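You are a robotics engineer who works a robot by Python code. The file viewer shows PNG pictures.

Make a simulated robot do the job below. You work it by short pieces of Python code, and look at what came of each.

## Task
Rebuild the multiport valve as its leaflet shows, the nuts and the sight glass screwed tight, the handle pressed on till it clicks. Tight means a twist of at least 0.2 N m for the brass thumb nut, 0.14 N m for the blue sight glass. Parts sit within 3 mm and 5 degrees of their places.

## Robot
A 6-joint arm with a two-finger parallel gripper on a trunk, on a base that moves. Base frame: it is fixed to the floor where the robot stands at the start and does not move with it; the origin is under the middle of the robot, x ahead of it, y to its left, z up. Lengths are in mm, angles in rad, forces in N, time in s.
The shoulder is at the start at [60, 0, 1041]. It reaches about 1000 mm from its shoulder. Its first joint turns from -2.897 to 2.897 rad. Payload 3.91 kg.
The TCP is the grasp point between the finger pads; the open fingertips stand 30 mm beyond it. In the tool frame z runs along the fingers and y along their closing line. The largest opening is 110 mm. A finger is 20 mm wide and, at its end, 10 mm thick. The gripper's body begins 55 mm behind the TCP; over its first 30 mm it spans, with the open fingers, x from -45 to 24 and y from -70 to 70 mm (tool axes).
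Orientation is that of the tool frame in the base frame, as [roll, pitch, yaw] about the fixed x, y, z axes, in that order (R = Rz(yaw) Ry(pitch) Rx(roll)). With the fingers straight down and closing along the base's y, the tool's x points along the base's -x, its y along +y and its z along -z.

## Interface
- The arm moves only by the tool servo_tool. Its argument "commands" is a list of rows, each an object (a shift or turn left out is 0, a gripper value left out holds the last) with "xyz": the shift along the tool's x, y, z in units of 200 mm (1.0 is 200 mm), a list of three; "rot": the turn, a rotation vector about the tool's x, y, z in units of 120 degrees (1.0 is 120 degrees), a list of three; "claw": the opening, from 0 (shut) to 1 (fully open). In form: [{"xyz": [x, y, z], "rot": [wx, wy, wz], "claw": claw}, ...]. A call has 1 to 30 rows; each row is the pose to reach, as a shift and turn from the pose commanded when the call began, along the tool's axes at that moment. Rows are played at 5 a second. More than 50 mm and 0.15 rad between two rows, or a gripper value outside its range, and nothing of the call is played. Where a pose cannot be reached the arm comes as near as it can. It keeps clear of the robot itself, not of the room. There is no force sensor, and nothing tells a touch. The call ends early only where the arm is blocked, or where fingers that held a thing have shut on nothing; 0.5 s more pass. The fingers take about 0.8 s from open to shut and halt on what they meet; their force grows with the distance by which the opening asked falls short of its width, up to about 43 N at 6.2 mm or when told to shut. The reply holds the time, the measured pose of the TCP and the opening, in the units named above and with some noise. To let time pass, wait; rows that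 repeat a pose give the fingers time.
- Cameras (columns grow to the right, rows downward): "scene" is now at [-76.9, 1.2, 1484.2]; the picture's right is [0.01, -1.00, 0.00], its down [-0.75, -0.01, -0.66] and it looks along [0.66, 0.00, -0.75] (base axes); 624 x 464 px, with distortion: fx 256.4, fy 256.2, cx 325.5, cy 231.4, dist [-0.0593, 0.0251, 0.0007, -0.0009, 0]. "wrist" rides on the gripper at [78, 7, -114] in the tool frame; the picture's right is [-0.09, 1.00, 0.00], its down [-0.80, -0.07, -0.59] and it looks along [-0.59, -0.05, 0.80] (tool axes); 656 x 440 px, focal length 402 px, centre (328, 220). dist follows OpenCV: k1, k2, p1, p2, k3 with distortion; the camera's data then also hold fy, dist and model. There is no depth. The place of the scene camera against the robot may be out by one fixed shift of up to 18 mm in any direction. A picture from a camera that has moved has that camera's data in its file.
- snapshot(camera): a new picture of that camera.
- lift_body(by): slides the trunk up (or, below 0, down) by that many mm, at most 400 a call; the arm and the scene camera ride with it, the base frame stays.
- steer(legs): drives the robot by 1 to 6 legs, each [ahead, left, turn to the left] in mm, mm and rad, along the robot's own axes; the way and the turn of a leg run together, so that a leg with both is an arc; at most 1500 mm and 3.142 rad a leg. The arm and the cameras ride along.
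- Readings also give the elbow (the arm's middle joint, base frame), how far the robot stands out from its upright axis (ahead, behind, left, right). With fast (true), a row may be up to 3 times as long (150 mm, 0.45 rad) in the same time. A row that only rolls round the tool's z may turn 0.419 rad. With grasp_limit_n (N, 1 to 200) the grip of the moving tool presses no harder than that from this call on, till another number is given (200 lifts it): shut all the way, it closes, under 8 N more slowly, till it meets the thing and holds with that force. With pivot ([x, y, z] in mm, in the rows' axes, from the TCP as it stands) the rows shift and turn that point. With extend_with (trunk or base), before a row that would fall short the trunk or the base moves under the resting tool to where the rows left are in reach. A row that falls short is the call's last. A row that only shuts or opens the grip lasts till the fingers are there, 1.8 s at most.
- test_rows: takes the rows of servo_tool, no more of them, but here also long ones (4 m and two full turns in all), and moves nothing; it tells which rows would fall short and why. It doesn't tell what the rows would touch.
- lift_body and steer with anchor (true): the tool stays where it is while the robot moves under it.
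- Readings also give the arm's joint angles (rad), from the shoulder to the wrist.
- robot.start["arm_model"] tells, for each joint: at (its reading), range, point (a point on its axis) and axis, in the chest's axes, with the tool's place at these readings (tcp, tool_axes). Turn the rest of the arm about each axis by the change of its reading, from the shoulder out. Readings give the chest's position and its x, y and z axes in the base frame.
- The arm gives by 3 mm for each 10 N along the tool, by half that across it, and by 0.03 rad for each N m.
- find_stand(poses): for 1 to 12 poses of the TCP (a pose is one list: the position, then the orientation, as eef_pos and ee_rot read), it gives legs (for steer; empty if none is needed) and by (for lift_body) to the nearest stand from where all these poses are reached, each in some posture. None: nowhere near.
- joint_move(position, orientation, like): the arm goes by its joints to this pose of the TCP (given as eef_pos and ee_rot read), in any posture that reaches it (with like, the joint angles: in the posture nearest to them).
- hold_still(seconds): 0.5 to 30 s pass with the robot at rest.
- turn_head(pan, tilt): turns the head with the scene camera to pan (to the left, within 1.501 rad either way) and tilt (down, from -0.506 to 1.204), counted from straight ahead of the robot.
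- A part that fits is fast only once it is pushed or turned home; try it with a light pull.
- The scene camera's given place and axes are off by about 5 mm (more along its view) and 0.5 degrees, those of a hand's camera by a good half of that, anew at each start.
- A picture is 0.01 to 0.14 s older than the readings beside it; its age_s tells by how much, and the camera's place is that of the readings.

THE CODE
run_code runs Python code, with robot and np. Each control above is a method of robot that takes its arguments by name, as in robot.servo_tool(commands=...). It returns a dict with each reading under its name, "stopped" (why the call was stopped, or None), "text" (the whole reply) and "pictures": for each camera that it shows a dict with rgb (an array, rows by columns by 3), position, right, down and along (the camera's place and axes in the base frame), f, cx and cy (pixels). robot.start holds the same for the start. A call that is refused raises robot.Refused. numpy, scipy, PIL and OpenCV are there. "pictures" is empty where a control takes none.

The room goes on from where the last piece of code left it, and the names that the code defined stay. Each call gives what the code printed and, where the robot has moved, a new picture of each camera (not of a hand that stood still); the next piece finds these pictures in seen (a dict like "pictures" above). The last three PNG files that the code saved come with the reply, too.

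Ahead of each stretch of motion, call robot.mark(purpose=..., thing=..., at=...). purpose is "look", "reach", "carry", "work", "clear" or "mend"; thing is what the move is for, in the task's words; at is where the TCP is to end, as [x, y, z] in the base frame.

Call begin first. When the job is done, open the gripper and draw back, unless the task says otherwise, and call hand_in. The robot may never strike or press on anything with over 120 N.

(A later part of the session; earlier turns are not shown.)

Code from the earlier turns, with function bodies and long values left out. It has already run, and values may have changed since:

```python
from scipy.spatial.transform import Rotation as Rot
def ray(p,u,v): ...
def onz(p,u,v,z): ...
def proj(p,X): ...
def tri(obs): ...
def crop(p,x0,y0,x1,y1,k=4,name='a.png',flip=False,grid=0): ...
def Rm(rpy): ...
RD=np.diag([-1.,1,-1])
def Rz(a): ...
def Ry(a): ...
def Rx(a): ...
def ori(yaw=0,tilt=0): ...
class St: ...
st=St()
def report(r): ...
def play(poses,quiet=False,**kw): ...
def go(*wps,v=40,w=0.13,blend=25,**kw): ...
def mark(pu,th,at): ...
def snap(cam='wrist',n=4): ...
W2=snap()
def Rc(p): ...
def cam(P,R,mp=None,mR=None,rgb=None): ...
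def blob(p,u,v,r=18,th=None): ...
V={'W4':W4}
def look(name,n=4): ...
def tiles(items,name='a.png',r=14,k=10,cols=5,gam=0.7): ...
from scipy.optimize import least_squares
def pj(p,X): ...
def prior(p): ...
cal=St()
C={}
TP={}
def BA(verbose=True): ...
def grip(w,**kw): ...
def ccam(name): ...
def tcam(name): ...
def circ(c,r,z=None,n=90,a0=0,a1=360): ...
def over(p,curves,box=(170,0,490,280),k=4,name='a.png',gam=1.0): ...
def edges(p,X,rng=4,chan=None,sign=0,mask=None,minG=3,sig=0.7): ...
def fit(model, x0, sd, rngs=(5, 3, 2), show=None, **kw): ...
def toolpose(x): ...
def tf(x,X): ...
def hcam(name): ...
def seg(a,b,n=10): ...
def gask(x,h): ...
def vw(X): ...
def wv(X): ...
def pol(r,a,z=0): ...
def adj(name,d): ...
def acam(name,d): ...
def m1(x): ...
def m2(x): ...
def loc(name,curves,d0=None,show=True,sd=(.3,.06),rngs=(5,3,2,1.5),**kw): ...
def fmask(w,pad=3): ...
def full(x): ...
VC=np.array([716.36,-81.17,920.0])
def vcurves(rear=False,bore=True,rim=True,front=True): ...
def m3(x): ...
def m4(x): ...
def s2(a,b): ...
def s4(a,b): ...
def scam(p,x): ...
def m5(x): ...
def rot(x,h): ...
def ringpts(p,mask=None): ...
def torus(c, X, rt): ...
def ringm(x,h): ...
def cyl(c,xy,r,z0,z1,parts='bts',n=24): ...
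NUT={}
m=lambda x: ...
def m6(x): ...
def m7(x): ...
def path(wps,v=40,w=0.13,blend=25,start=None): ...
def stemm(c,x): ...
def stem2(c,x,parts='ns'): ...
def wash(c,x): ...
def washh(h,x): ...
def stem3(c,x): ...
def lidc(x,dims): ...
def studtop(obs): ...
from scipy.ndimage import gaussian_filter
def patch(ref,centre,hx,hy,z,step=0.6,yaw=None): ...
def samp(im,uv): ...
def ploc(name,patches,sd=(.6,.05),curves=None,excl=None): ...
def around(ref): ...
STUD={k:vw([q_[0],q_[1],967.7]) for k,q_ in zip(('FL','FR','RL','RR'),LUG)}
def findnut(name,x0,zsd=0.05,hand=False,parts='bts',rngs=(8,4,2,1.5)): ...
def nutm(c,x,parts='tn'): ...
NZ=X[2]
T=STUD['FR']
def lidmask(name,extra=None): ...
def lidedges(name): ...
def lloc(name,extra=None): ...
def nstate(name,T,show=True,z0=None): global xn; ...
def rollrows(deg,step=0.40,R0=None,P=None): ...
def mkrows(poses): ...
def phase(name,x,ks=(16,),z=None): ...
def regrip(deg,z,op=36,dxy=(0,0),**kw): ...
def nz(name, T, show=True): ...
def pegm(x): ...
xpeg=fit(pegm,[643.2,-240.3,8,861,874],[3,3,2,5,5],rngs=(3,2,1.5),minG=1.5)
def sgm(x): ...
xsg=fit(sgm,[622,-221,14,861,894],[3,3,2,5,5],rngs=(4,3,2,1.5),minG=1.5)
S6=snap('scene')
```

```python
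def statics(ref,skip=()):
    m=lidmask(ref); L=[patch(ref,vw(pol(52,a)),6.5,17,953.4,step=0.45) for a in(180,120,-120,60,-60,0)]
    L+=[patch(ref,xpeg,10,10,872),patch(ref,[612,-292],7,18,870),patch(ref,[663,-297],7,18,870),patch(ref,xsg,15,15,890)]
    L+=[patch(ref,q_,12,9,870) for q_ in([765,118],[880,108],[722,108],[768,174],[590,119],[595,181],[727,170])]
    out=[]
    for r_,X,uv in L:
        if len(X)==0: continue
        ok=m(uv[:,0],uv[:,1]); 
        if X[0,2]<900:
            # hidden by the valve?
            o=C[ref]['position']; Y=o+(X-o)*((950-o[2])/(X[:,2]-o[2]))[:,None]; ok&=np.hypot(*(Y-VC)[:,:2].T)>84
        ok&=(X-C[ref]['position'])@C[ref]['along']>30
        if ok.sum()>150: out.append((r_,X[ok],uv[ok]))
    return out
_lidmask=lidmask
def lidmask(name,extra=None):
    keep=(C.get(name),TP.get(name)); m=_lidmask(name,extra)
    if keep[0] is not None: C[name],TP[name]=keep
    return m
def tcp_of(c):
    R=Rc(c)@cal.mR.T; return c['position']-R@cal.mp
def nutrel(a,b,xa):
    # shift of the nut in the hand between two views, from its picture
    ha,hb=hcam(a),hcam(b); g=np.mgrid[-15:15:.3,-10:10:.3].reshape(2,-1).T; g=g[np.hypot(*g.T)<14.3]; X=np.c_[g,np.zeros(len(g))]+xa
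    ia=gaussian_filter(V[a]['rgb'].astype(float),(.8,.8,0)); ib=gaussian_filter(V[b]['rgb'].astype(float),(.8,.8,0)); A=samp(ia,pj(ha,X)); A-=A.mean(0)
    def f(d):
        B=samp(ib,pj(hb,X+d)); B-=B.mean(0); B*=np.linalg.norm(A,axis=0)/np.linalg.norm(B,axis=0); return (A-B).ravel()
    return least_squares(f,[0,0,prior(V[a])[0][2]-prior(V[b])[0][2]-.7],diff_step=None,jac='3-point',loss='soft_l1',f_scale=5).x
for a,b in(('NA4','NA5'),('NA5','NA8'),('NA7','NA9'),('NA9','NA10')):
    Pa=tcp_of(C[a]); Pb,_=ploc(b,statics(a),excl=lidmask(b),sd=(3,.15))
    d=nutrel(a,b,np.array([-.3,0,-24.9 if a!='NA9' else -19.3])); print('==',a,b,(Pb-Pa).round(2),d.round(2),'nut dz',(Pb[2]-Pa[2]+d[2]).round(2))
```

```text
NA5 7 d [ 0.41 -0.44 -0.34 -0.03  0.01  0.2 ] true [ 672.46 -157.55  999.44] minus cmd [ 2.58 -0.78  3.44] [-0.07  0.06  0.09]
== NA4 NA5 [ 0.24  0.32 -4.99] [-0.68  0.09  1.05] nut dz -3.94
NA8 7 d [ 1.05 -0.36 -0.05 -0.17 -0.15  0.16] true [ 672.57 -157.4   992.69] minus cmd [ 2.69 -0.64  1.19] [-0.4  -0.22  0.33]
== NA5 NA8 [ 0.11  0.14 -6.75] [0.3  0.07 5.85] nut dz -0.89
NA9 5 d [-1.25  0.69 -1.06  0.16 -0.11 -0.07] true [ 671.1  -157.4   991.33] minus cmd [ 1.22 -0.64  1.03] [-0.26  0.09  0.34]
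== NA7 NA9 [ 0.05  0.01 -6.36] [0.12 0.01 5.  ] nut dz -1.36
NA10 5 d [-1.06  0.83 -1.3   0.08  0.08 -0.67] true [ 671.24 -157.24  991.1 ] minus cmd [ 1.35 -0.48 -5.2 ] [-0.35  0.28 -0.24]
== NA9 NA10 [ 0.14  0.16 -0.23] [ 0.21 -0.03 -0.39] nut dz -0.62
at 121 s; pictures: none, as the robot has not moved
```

```python
play([(np.r_[st.p[:2],990.3],st.R,None)],quiet=True)
regrip(330,990.3,grasp_limit_n=30)
nz('NA11',T,'b.png')
P1=st.p+[0,0,-1.0]
play([(P1,st.R,None)]+rollrows(330,P=P1))
nz('NA12',T)
for a,b in(('NA8','NA11'),('NA9','NA12')):
    Pa=tcp_of(C[a]); Pb,_=ploc(b,statics(a),excl=lidmask(b),sd=(3,.15))
    d=nutrel(a,b,np.array([-.3,0,-19.3])); print('==',a,b,(Pb-Pa).round(2),d.round(2),'nut dz',(Pb[2]-Pa[2]+d[2]).round(2))
```

```text
t 126.7 pos [671.2, -158.6, 991.6] err [ 1.3 -1.8  1.3] aerr [-0.37  0.15  0.13] w 24.4 stop None q [-0.161, 0.562, 0.0, 1.576, -0.005, 1.005, -2.89]
NA11 cam-derived err [ 1.7 -0.4  1.2] [-0.31  0.14  0.15] chest [143.4, -167.7, 1039.6]
NA11 3 d [ 0.56 -0.18 -0.55 -0.   -0.01  0.01] true [ 671.95 -158.05  991.  ] minus cmd [ 2.06 -1.28  0.7 ] [-0.34  0.14  0.15]
fit [-0.25  0.87 -1.03 -0.    0.    0.  ] n 45 med 0.14
NA11 true [ 671.15 -157.    990.52] minus cmd [ 1.26 -0.23  0.22] [-0.34  0.14  0.14]
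fit [ -0.99  -0.01 -18.94] n 50 med 0.2
>> NA11 top rel stud [0.02 0.12 4.03] TCP-stud [-0.87  0.3  23.06] minus cmd [ 1.66 -0.76  0.46] yaw lag 0.14 phase [(16, 0.121, -4.0)] w 24.4
t 130.5 pos [671.6, -157.6, 990.7] err [ 1.7 -0.8  1.4] aerr [-0.38  0.2   0.15] w 23.9 stop None q [-0.159, 0.565, 0.0, 1.574, -0.005, 1.005, 2.868]
NA12 cam-derived err [ 2.8 -2.1  0.8] [-0.28  0.2   0.11] chest [142.2, -168.8, 1040.9]
NA12 2 d [-0.06 -0.2  -0.5   0.    0.    0.03] true [ 672.09 -158.44  989.89] minus cmd [ 2.21 -1.67  0.59] [-0.33  0.21  0.17]
fit [-0.43  0.44 -0.12 -0.    0.    0.  ] n 51 med 0.1
NA12 true [ 671.72 -157.8   990.28] minus cmd [ 1.83 -1.04  0.98] [-0.33  0.2   0.13]
fit [ -0.86   0.01 -18.36] n 48 med 0.25
>> NA12 top rel stud [ 0.04 -0.1   3.74] TCP-stud [-0.52 -0.29 22.39] minus cmd [ 2.02 -1.36  0.79] yaw lag 0.13 phase [(16, 0.099, 4.1)] w 23.9
NA11 7 d [ 0.37  0.41 -0.33 -0.06 -0.05  0.16] true [ 671.76 -157.45  991.22] minus cmd [ 1.88 -0.69  0.92] [-0.4   0.09  0.3 ]
== NA8 NA11 [-0.81 -0.05 -1.47] [-1.81  0.    1.98] nut dz 0.51
NA12 5 d [-1.3   0.76 -0.9   0.06  0.03 -0.32] true [ 670.85 -157.48  989.49] minus cmd [ 0.96 -0.71  0.19] [-0.27  0.24 -0.19]
== NA9 NA12 [-0.26 -0.08 -1.84] [-0.35 -0.03  0.76] nut dz -1.08
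at 131 s; pictures: scene, wrist, b.png, a.png
```

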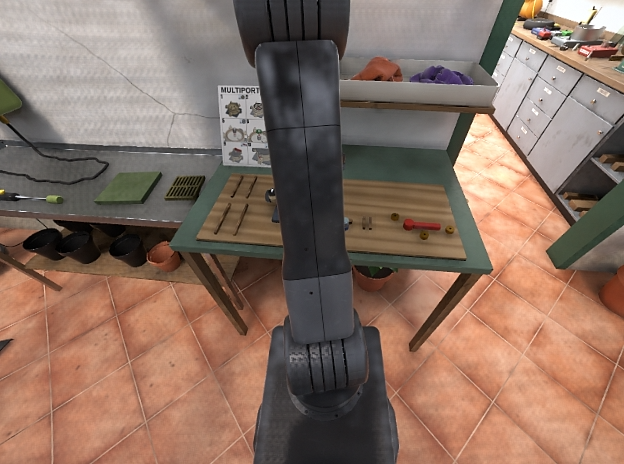

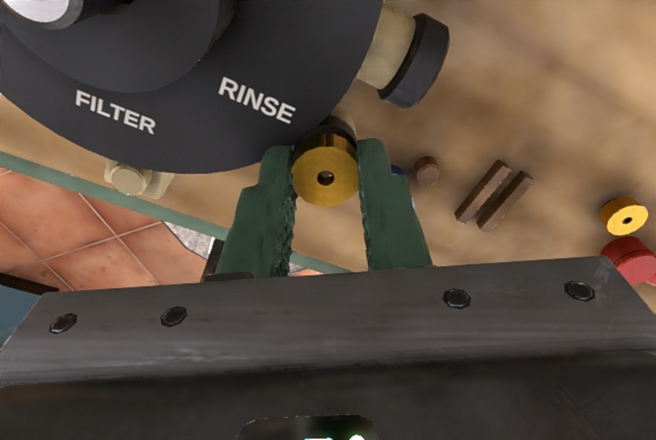

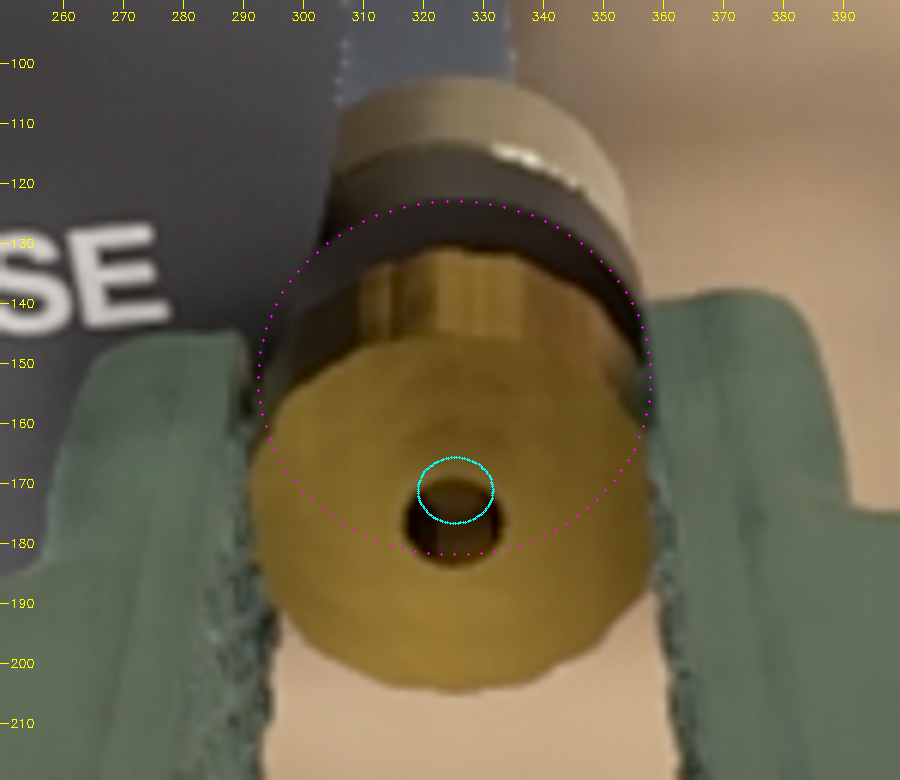

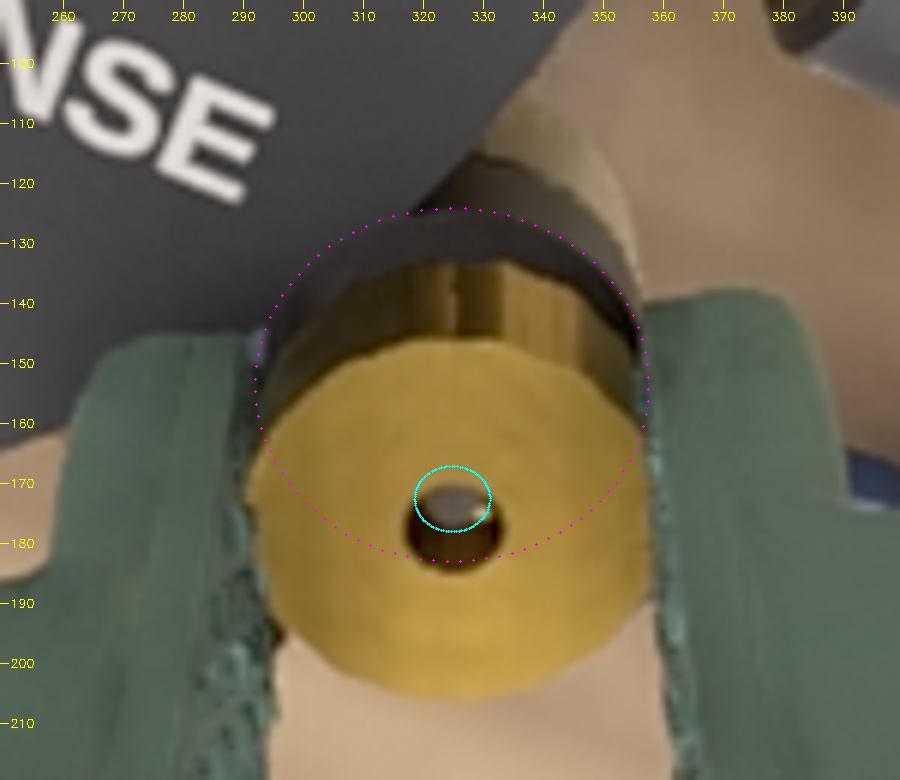

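```python
def holes(names,name='b.png'):
    its=[]
    for n in names:
        x,h=findnut(n,[0,0,T[2]+4-prior(V[n])[0][2]],hand=True); its.append((V[n],*pj(h,x)[0],n))
    tiles(its,name,r=11,k=12,cols=min(5,len(its)),gam=0.5)
regrip(330,st.p[2],dxy=(0.3,0))
nz('NA13',T,False)
P1=st.p+[0,0,-0.9]
play([(P1,st.R,None)]+rollrows(330,P=P1))
nz('NA14',T)
holes(['NA5','NA6','NA7','NA8','NA9','NA11','NA12','NA13','NA14'])
```

```text
t 136.1 pos [671.1, -157.7, 991.5] err [ 0.9 -0.9  2.2] aerr [-0.31  0.08  0.24] w 24.5 stop None q [-0.159, 0.565, 0.0, 1.573, -0.003, 1.004, -2.894]
NA13 cam-derived err [ 1.6 -0.7  0.9] [-0.15  0.16  0.2 ] chest [142.4, -168.5, 1040.9]
NA13 3 d [ 1.6  -0.53 -1.04 -0.01 -0.01 -0.01] true [ 673.07 -158.13  989.8 ] minus cmd [ 2.88 -1.36  0.5 ] [-0.24  0.12  0.22]
fit [ 0.66  0.5  -1.63  0.   -0.   -0.  ] n 43 med 0.12
NA13 true [ 672.13 -157.09  989.21] minus cmd [ 1.94 -0.32 -0.09] [-0.23  0.12  0.22]
fit [ -0.26   0.01 -18.06] n 47 med 0.21
>> NA13 top rel stud [0.03 0.17 3.13] TCP-stud [ 0.18  0.22 21.8 ] minus cmd [ 2.41 -0.84  0.2 ] yaw lag 0.22 phase [(16, 0.108, -10.8)] w 24.5
t 139.9 pos [671.9, -157.5, 988.7] err [ 1.7 -0.7  0.3] aerr [-0.23  0.14  0.33] w 23.9 stop None q [-0.159, 0.565, 0.0, 1.576, -0.005, 1.002, 2.866]
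NA14 cam-derived err [ 2.6 -0.6 -0.1] [-0.24  0.16  0.15] chest [142.3, -168.7, 1040.9]
NA14 2 d [-0.47 -0.92  0.08  0.01  0.01  0.06] true [ 671.89 -158.35  988.59] minus cmd [ 1.7  -1.59  0.19] [-0.22  0.16  0.29]
fit [-1.07 -0.15  0.44  0.    0.   -0.  ] n 51 med 0.1
NA14 true [ 671.29 -157.58  988.95] minus cmd [ 1.1  -0.82  0.55] [-0.24  0.15  0.24]
fit [ -0.9    0.02 -17.94] n 49 med 0.3
>> NA14 top rel stud [-0.06  0.16  3.13] TCP-stud [-0.83 -0.14 21.07] minus cmd [ 1.4  -1.2   0.37] yaw lag 0.24 phase [(16, 0.088, -5.0)] w 23.9
fit [  1.13  -0.12 -28.08] n 51 med 0.61
fit [  0.54  -0.14 -26.47] n 53 med 0.33
fit [  0.54  -0.05 -26.02] n 49 med 0.3
fit [  0.84  -0.07 -21.04] n 49 med 0.32
fit [  0.43  -0.06 -20.69] n 48 med 0.3
fit [ -0.49  -0.04 -19.85] n 50 med 0.3
fit [ -0.66  -0.   -18.7 ] n 48 med 0.29
fit [  0.36  -0.01 -19.14] n 47 med 0.29
fit [ -1.53   0.07 -16.81] n 49 med 0.31
at 140 s; pictures: scene, wrist, a.png, b.png
```

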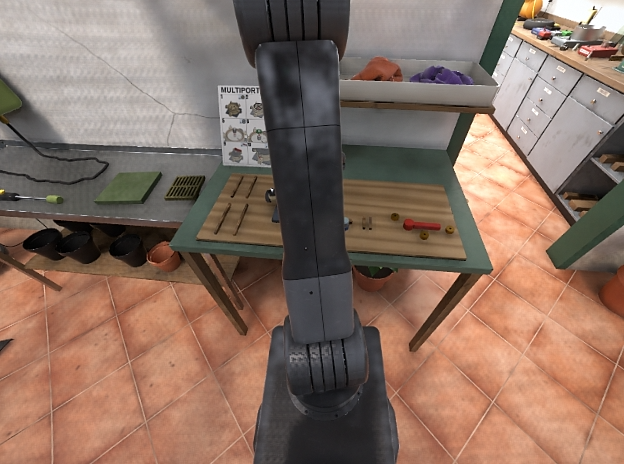

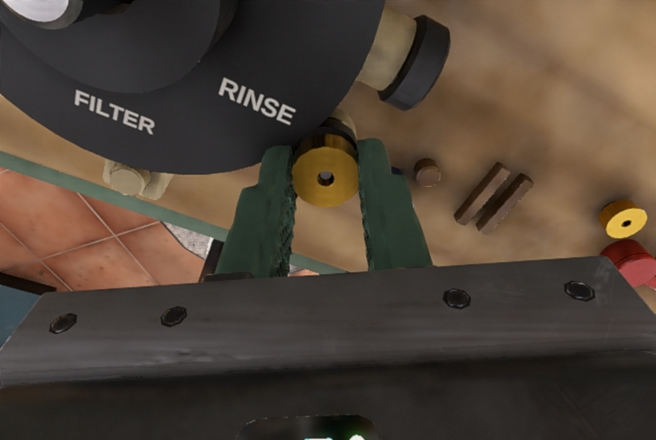

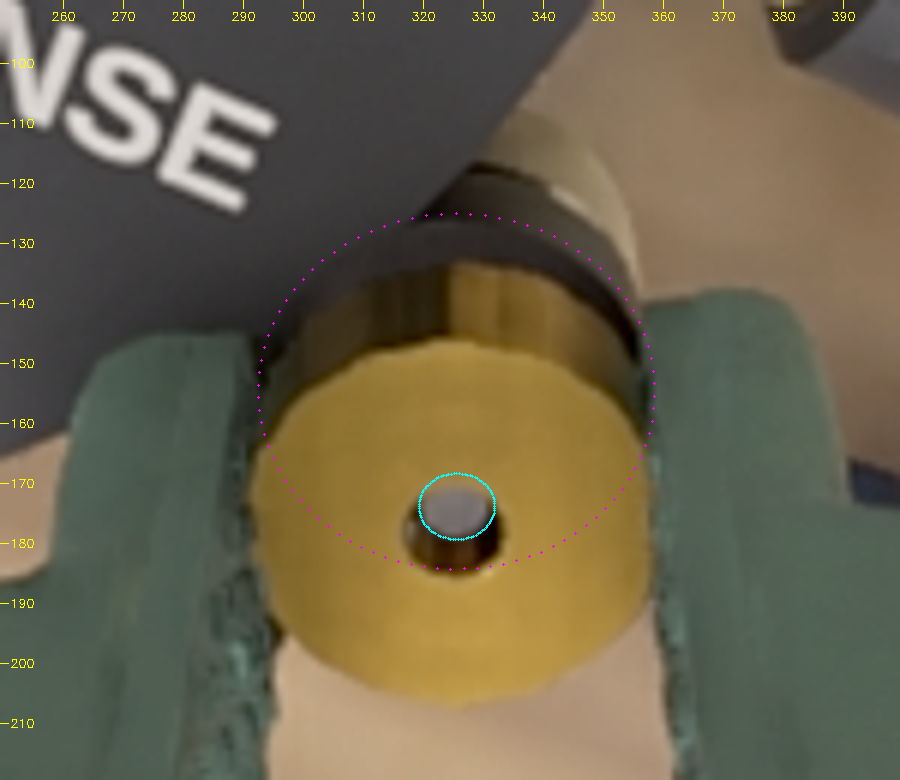

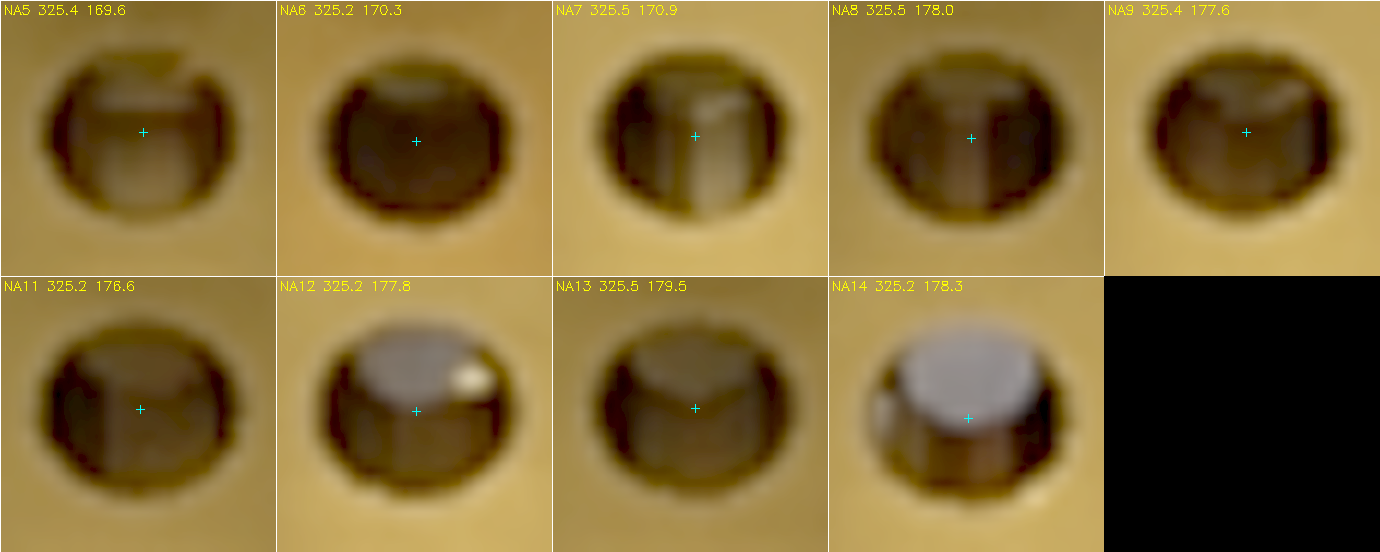

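```python
def lag(r): return float(np.degrees(Rot.from_matrix(Rm(r['ee_rot'])@st.R.T).as_rotvec())[2])
def quick(name,T):
    look(name); x,h=findnut(name,[-.3,0,T[2]+3.2-prior(V[name])[0][2]],hand=True)
    ye=np.degrees(Rot.from_matrix(prior(V[name])[1]@st.R.T).as_rotvec())[2]; ph=phase(name,x)[0]
    print('>>',name,'lag',ye.round(2),'phase',ph,'x',x.round(2)); return ye,ph[2]
regrip(330,st.p[2])
quick('NA15',T); ns=['NA15']
for i in range(3):
    play(rollrows(110)); n='NA%d'%(16+i); ns.append(n)
    ye,ph=quick(n,T)
    if ye>0.7: break
holes(ns)
```

```text
t 144.8 pos [671.4, -158.2, 989.4] err [ 1.2 -1.4  1. ] aerr [-0.27 -0.03  0.36] w 24.4 stop None q [-0.161, 0.565, 0.0, 1.576, -0.007, 1.0, -2.89]
NA15 cam-derived err [ 2.5 -0.8  1. ] [-0.32 -0.05  0.25] chest [142.3, -168.8, 1040.9]
fit [ -0.41   0.03 -18.49] n 51 med 0.3
>> NA15 lag 0.31 phase (16, 0.116, 1.8) x [ -0.41   0.03 -18.49]
t 146.4 pos [672.8, -157.2, 989.8] err [ 2.6 -0.4  1.4] aerr [-0.24 -0.24  0.18] w 24.2 stop None q [-0.161, 0.565, 0.0, 1.576, -0.003, 0.998, -0.97]
NA16 cam-derived err [ 2.7 -0.6  1.1] [-0.07 -0.14  0.05] chest [144.2, -167.8, 1040.8]
fit [ -0.09  -0.03 -18.75] n 50 med 0.2
>> NA16 lag 0.12 phase (16, 0.091, 5.9) x [ -0.09  -0.03 -18.75]
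t 148.2 pos [671.1, -156.9, 990.4] err [ 0.9 -0.1  2. ] aerr [-0.02 -0.15  0.33] w 25.0 stop None q [-0.159, 0.565, 0.0, 1.574, -0.002, 1.0, 0.944]
NA17 cam-derived err [ 1.3  1.2 -0. ] [-0.04 -0.04  0.2 ] chest [142.8, -168.3, 1041.7]
fit [  1.38   0.   -18.49] n 51 med 0.22
>> NA17 lag 0.27 phase (16, 0.07, 11.1) x [  1.38   0.   -18.49]
t 149.9 pos [670.5, -159.2, 989.1] err [ 0.3 -2.4  0.7] aerr [0.01 0.19 0.44] w 25.0 stop None q [-0.157, 0.565, 0.0, 1.574, 0.0, 1.004, 2.859]
NA18 cam-derived err [ 1.6 -1.   2. ] [0.03 0.29 0.36] chest [142.9, -168.7, 1041.7]
fit [ -1.23   0.03 -18.83] n 49 med 0.27
>> NA18 lag 0.4 phase (16, 0.124, 10.8) x [ -1.23   0.03 -18.83]
fit [ -0.86   0.06 -17.69] n 51 med 0.38
fit [ -0.53   0.01 -17.96] n 50 med 0.2
fit [  0.94   0.02 -17.69] n 52 med 0.22
fit [ -1.68   0.06 -18.03] n 49 med 0.3
at 150 s; pictures: scene, wrist, b.png
```

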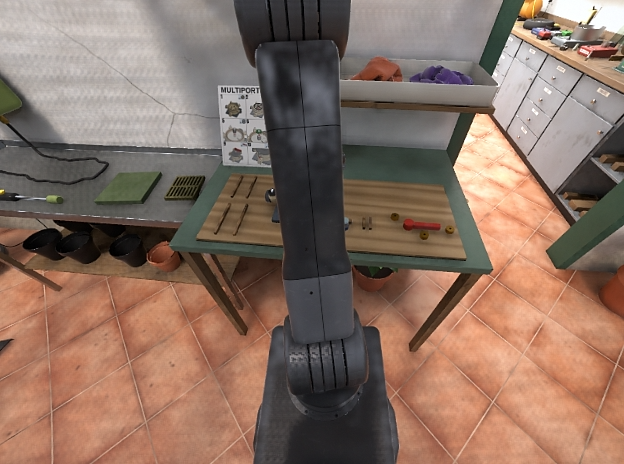

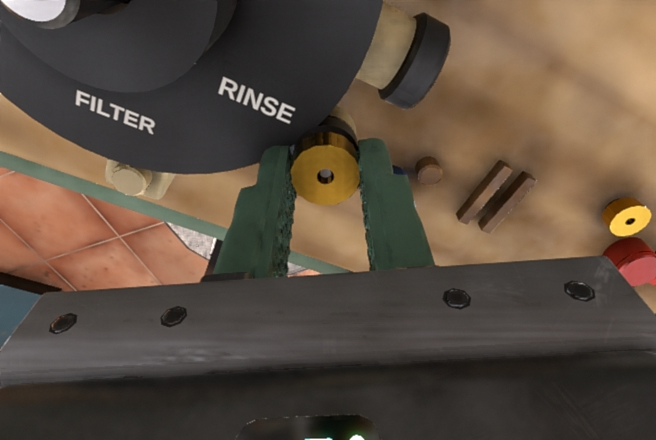

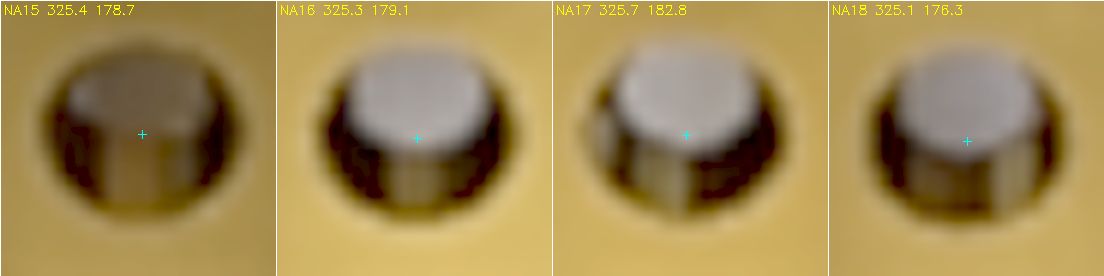

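```python
print(robot.test_rows(commands=mkrows(rollrows(6)))['text'])
play(rollrows(6)); quick('NA19',T)
tiles([(V[n],325,172,n) for n in('NA17','NA18','NA19')],'a.png',r=45,k=5,cols=3)
```

```text
every row is in reach
t 150.6 pos [670.7, -159.0, 989.1] err [ 0.5 -2.2  0.7] aerr [-0.09 -0.03  0.48] w 25.0 stop None q [-0.157, 0.564, 0.0, 1.578, 0.0, 0.998, 2.964]
NA19 cam-derived err [ 0.7 -0.5  1.5] [ 0.03 -0.01  0.45] chest [143.0, -168.6, 1041.7]
fit [ -1.09  -0.04 -18.59] n 47 med 0.2
>> NA19 lag 0.47 phase (16, 0.112, -6.2) x [ -1.09  -0.04 -18.59]
at 151 s; pictures: scene, wrist, a.png
```

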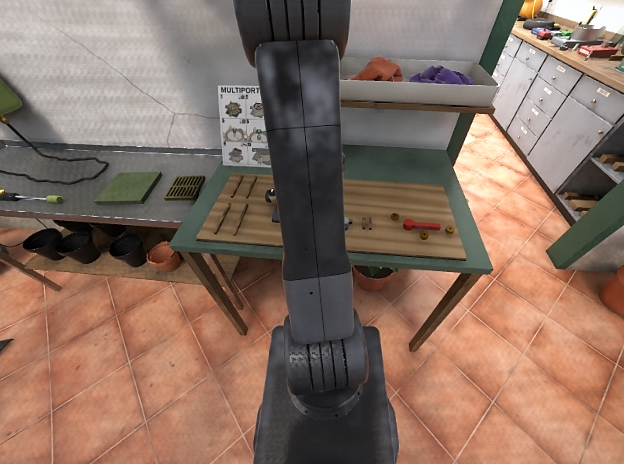

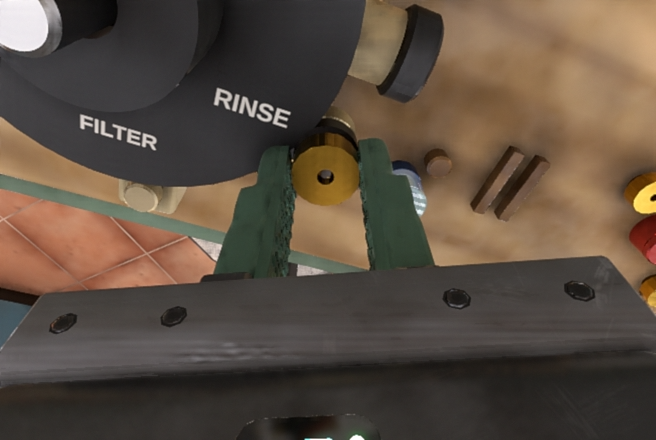

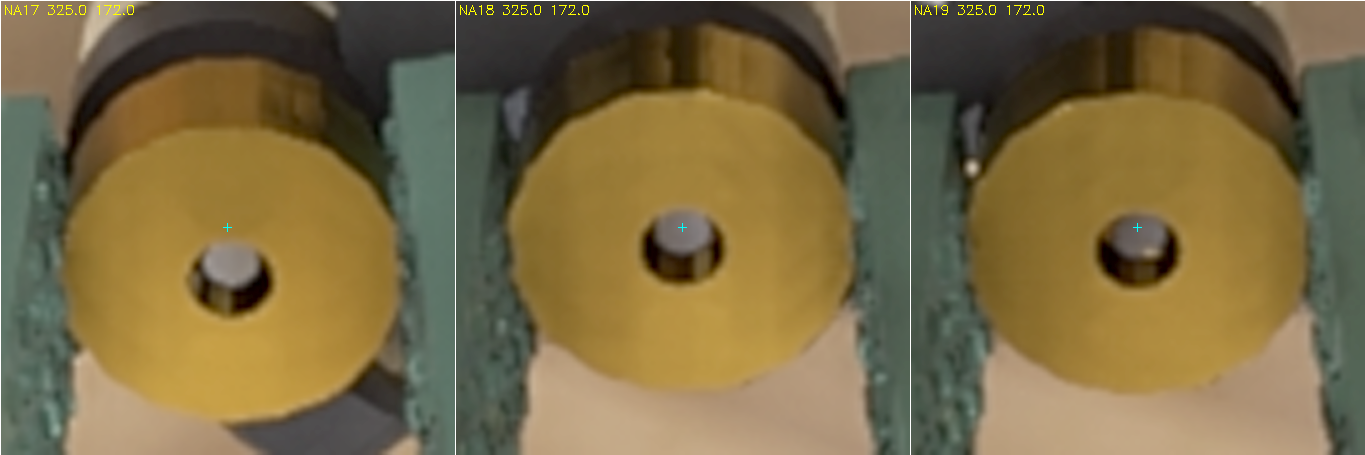

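```python
regrip(40,st.p[2],grasp_limit_n=200); quick('NA20',T)
play(rollrows(33.75,step=0.2)); quick('NA21',T)
def yawof(R=None):
    M=(st.R if R is None else R)@RD.T; return float(np.degrees(np.arctan2(M[1,0],M[0,0])))
print(yawof())
for n,obs in(('B',('P0','A0','NA7','NA9')),('C',('P0','P1')),('D',('P0','P1'))):
    X0={'B':[660.9,-386.1,878.3],'C':[582.6,-463,878.3],'D':[606.9,-549.7,878.3]}[n]
    ob=[(C[w],*blob(C[w],*pj(C[w],X0)[0],9)) for w in obs]; print(n,tri(ob)); NUT[n]=np.mean([onz(*o,878.3) for o in ob],0); print(NUT[n])
N=NUT['B']
mark('clear','brass thumb nut',[T[0],T[1],1025])
grip(40,quiet=True)
mark('reach','brass thumb nut',[N[0],N[1],898])
go(([st.p[0],st.p[1],1025],ori(yawof()+10),None),([N[0]-2,N[1]+1,975],ori(-40),46),([N[0]-2,N[1]+1,920],ori(-20),None,20),w=0.145,blend=15)
look('NB0');x,c=findnut('NB0',N);print(TP['NB0'][0])
over(c,[m[1] for m in nutm(c,x)],(130,20,520,280),3)
```

```text
t 153.2 pos [672.5, -158.2, 990.3] err [ 2.3 -1.4  1.9] aerr [-0.26  0.12  0.24] w 24.6 stop None q [-0.159, 0.567, 0.0, 1.573, -0.005, 1.005, 2.272]
NA20 cam-derived err [ 1.4 -0.5  0.4] [-0.24  0.2   0.22] chest [143.2, -168.7, 1041.7]
fit [ -0.46  -0.01 -18.67] n 41 med 0.21
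>> NA20 lag 0.23 phase (16, 0.106, -0.5) x [ -0.46  -0.01 -18.67]
t 154.4 pos [671.6, -158.3, 989.3] err [ 1.4 -1.5  0.9] aerr [-0.16 -0.27  0.82] w 24.6 stop None q [-0.159, 0.562, 0.0, 1.58, -0.005, 0.995, 2.852]
NA21 cam-derived err [ 1.7 -0.9  0.8] [-0.18 -0.21  0.83] chest [143.1, -168.7, 1041.7]
fit [ -0.82   0.1  -18.36] n 47 med 0.29
>> NA21 lag 0.82 phase (16, 0.099, 4.2) x [ -0.82   0.1  -18.36]
-154.75
B (array([ 660.02946911, -386.00068469,  878.80528193]), [0.11, 0.58, 1.97, 1.68])
[ 660.22604155 -386.30993028  878.3       ]
C (array([ 581.04381517, -461.64509599,  881.31238655]), [0.19, 0.19])
[ 582.61005792 -463.05739306  878.3       ]
D (array([ 605.02774981, -547.33243653,  881.04344739]), [0.14, 0.14])
[ 606.8477061  -550.02999388  878.3       ]
t 159.9 pos [661.3, -386.0, 923.1] err [ 3.1 -0.7  3.1] aerr [ 0.09  0.15 -0.2 ] w 45.5 stop None q [0.318, 0.742, 0.0, 1.504, -0.002, 0.897, 0.04]
NB0 cam-derived err [ 4.2 -0.7  2.2] [ 0.04  0.15 -0.3 ] chest [143.6, -169.5, 1042.3]
fit [ 660.79 -386.39  878.3 ] n 75 med 0.21
[ 661.88758998 -386.0119741   922.64209271]
at 160 s; pictures: scene, wrist, a.png
```

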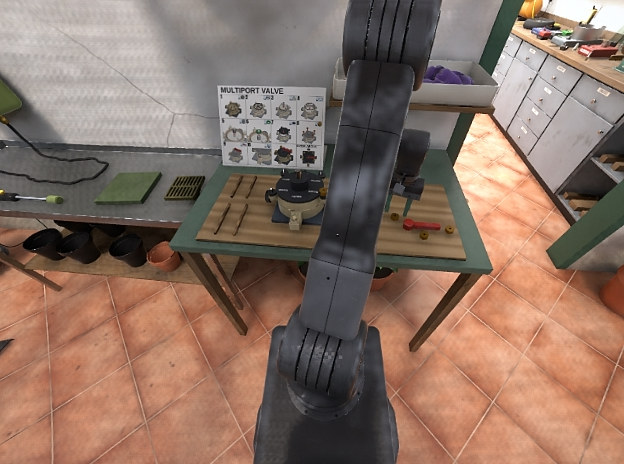

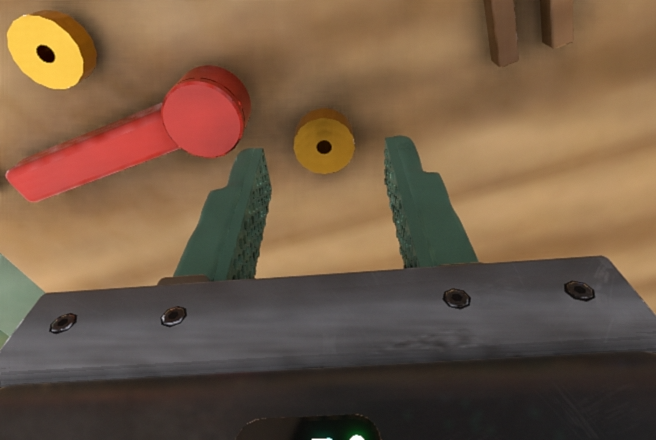

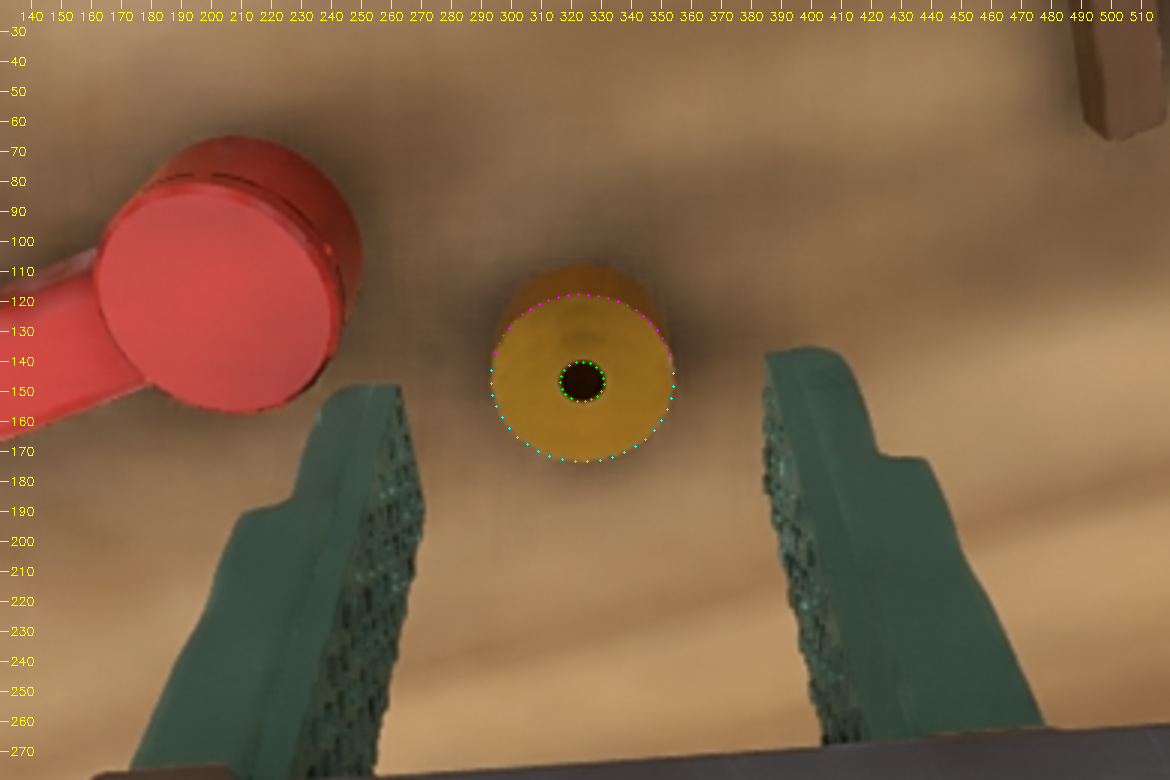

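```python
d=x[:2]-TP['NB0'][0][:2]
P1=np.r_[st.p[:2]+d,896.5]
rows=path([(P1,None,None)],v=8); rows[0]=(rows[0][0],rows[0][1],36/110)
play(rows)
grip(0,grasp_limit_n=30)
look('NB1');xn,h=findnut('NB1',[0,0,NZ-prior(V['NB1'])[0][2]],hand=True)
assert 20<st.last['gripper_width']<29
T=STUD['RL']
mark('carry','brass thumb nut',[T[0],T[1],995])
R1=ori(45)
P=T-R1@RD.T@[xn[0],xn[1],0]-[1.8,-0.8,0]; zh=T[2]+17-xn[2]+2
go(([st.p[0],st.p[1],950],ori(-15),None),([700,-230,1066],ori(10),None),([P[0],P[1],1066],ori(40),None),([P[0],P[1],zh+12],R1,None,30),([P[0],P[1],zh],None,None,10),w=0.14,blend=20)
look('NB2');xn,h=findnut('NB2',xn,hand=True)
for P,R in lloc('NB2'): print((P+R@RD.T@(xn-[0,0,17])-T).round(2))
print(st.last['stands out'],st.last['eef_pos'][0]-140.8)
over(C['NB2'],lidedges('NB2')+[circ(T,2.4)],(0,0,656,290),2,gam=0.7)
```

```text
t 161.0 pos [660.5, -387.5, 898.5] err [ 3.4 -1.8  2. ] aerr [-0.04  0.32  0.26] w 35.3 stop None q [0.319, 0.784, 0.0, 1.517, -0.002, 0.845, 0.03]
t 162.2 pos [660.0, -386.6, 900.1] err [ 2.9 -0.9  3.6] aerr [-0.16 -0.    0.37] w 24.8 stop None q [0.318, 0.778, 0.0, 1.524, -0.005, 0.834, 0.033]
NB1 cam-derived err [ 3.6 -1.6  2. ] [-0.29 -0.05  0.22] chest [143.6, -169.4, 1042.3]
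fit [ -0.46  -0.02 -20.98] n 53 med 0.29
t 166.2 pos [785.2, -21.8, 1007.6] err [ 3.1  0.9 -0.1] aerr [-0.15  0.1   0.3 ] w 24.8 stop None q [-0.351, 0.796, 0.0, 1.107, -0.003, 1.241, -0.433]
NB2 cam-derived err [2.7 1.7 0.2] [-0.12  0.15  0.23] chest [144.0, -168.6, 1041.9]
fit [ -0.44  -0.04 -20.98] n 53 med 0.33
NB2 2 d [ 0.51 -0.15  0.29 -0.   -0.    0.02] true [ 785.51  -21.56 1008.01] minus cmd [3.42 1.11 0.33] [-0.14  0.12  0.28]
fit [ 0.1   0.06 -0.06 -0.   -0.    0.18] n 74 med 0.1
NB2 true [ 785.1   -21.34 1007.66] minus cmd [ 3.01  1.32 -0.02] [-0.13  0.12  0.44]
[1.58 1.82 2.33]
[1.17 2.04 1.98]
[701.0, 280.0, 280.0, 280.0] 644.4000000000001
at 166 s; pictures: scene, wrist, a.png
```

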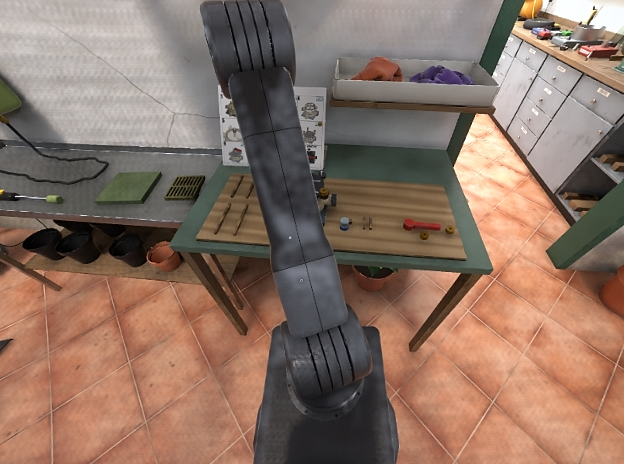

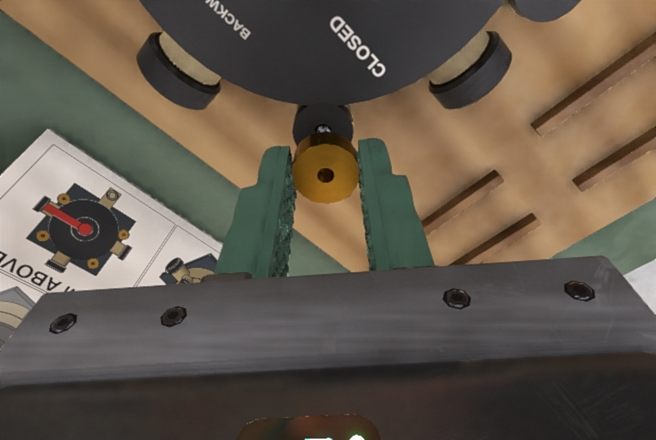

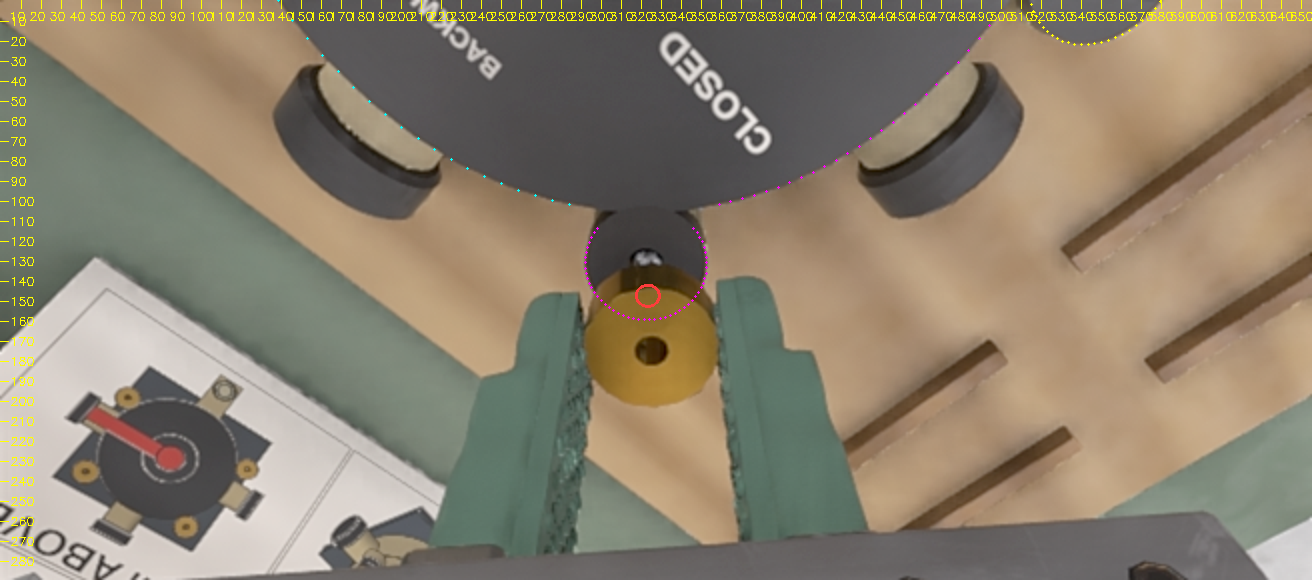

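```python
q=st.p[:2]-[1.4,1.9]
go(([*q,st.p[2]-0.7],None,None,2),([*q,st.p[2]-6],None,None),v=3)
e,P=nstate('NB3',T)
if np.hypot(*e[:2])<1.0 and e[2]<15.5:
    q=st.p[:2]-0.7*e[:2]
    go(([*q,T[2]+6.5-xn[2]-3.3],None,None),v=4)
    e,P=nstate('NB4',T)
```

```text
t 167.2 pos [783.0, -24.1, 1003.5] err [2.3 0.5 1.8] aerr [-0.02 -0.19  0.3 ] w 24.8 stop None q [-0.349, 0.791, 0.0, 1.126, -0.003, 1.22, -0.436]
NB3 cam-derived err [2.9 1.  2.7] [-0.09 -0.25  0.13] chest [143.9, -168.6, 1042.0]
fit [ -0.49  -0.   -20.98] n 52 med 0.21
NB3 2 d [-0.01 -0.21  0.65 -0.01 -0.    0.02] true [ 783.29  -24.03 1004.6 ] minus cmd [2.6  0.53 2.92] [-0.06 -0.22  0.23]
fit [-0.5  -0.08  0.61 -0.    0.    0.17] n 72 med 0.11
NB3 true [ 782.8   -23.91 1004.56] minus cmd [2.11 0.66 2.88] [-0.05 -0.22  0.39]
>> NB3 nut top rel stud top [-0.79 -0.53 15.9 ] TCP [ 783.04  -23.97 1004.58] minus cmd [2.36 0.6  2.9 ] nut px shift [ 0.08 -0.12]
at 167 s; pictures: scene, wrist, a.png
```

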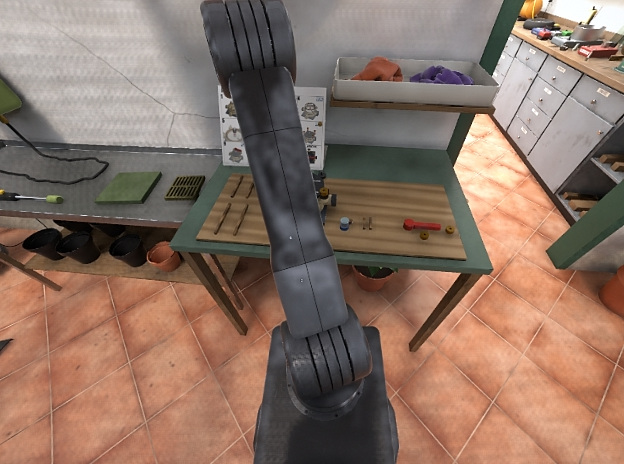

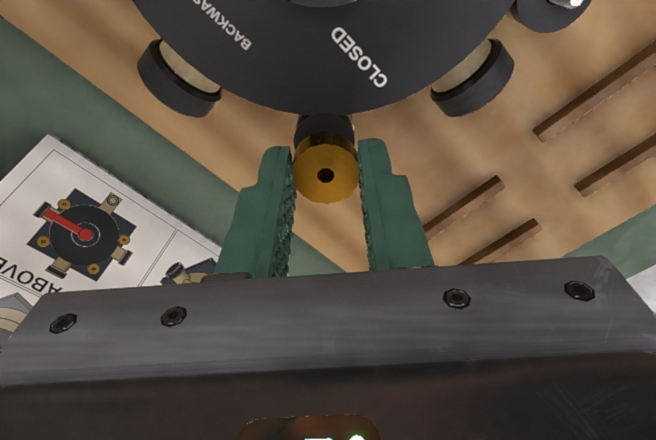

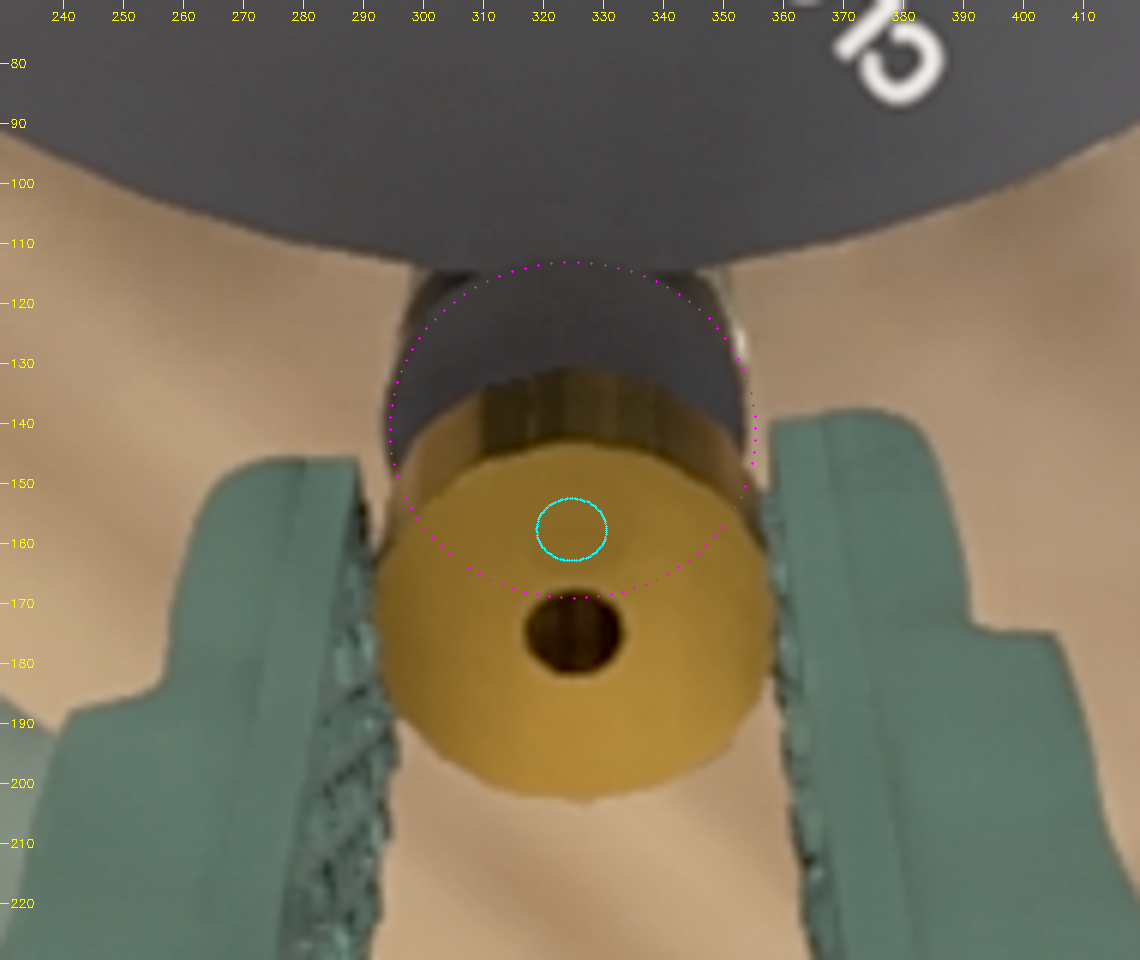

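```python
q=st.p[:2]+[0.65,0.4]
go(([*q,st.p[2]-0.5],None,None,2),([*q,st.p[2]-5],None,None),v=3)
e,P=nstate('NB4',T)
if np.hypot(*e[:2])<1.2 and e[2]<13:
    q=st.p[:2]-0.7*e[:2]
    go(([*q,T[2]+6.5-xn[2]-3.8],None,None),v=4)
    e,P=nstate('NB5',T)
```

```text
t 168.2 pos [783.0, -24.5, 997.8] err [ 1.7 -0.3  1.1] aerr [-0.1  -0.11  0.18] w 24.8 stop None q [-0.349, 0.798, 0.0, 1.129, -0.003, 1.21, -0.435]
NB4 cam-derived err [3.4 1.1 1.1] [-0.12 -0.25  0.15] chest [144.2, -168.6, 1041.9]
fit [ -0.54   0.   -20.99] n 46 med 0.22
NB4 2 d [-0.01  0.06  0.67 -0.01 -0.    0.02] true [783.87 -23.74 998.44] minus cmd [2.54 0.42 1.76] [-0.12 -0.18  0.19]
fit [-0.52  0.03  0.76  0.   -0.    0.13] n 70 med 0.11
NB4 true [783.36 -23.77 998.53] minus cmd [2.02 0.4  1.85] [-0.11 -0.18  0.29]
>> NB4 nut top rel stud top [-0.27 -0.38  9.8 ] TCP [783.61 -23.75 998.49] minus cmd [2.28 0.41 1.81] nut px shift [-0.01 -0.13]
t 168.8 pos [783.3, -24.3, 996.7] err [ 1.8 -0.4  5.3] aerr [-0.19 -0.19  0.3 ] w 24.5 stop None q [-0.349, 0.803, 0.0, 1.131, -0.003, 1.204, -0.435]
NB5 cam-derived err [2.1 0.3 3.5] [-0.06 -0.33  0.28] chest [143.8, -168.7, 1042.1]
fit [ -0.45  -0.   -20.99] n 46 med 0.28
NB5 2 d [ 0.65  0.03  0.6  -0.01 -0.    0.02] true [784.11 -23.94 996.39] minus cmd [ 2.58 -0.03  5.01] [-0.13 -0.26  0.31]
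fit [ 0.3   0.04  0.34 -0.   -0.    0.  ] n 69 med 0.12
NB5 true [783.76 -23.93 996.14] minus cmd [ 2.23 -0.02  4.76] [-0.12 -0.26  0.29]
>> NB5 nut top rel stud top [ 0.14 -0.49  7.58] TCP [783.93 -23.93 996.27] minus cmd [ 2.4  -0.03  4.88] nut px shift [0.02 0.21]
at 169 s; pictures: scene, wrist, a.png
```

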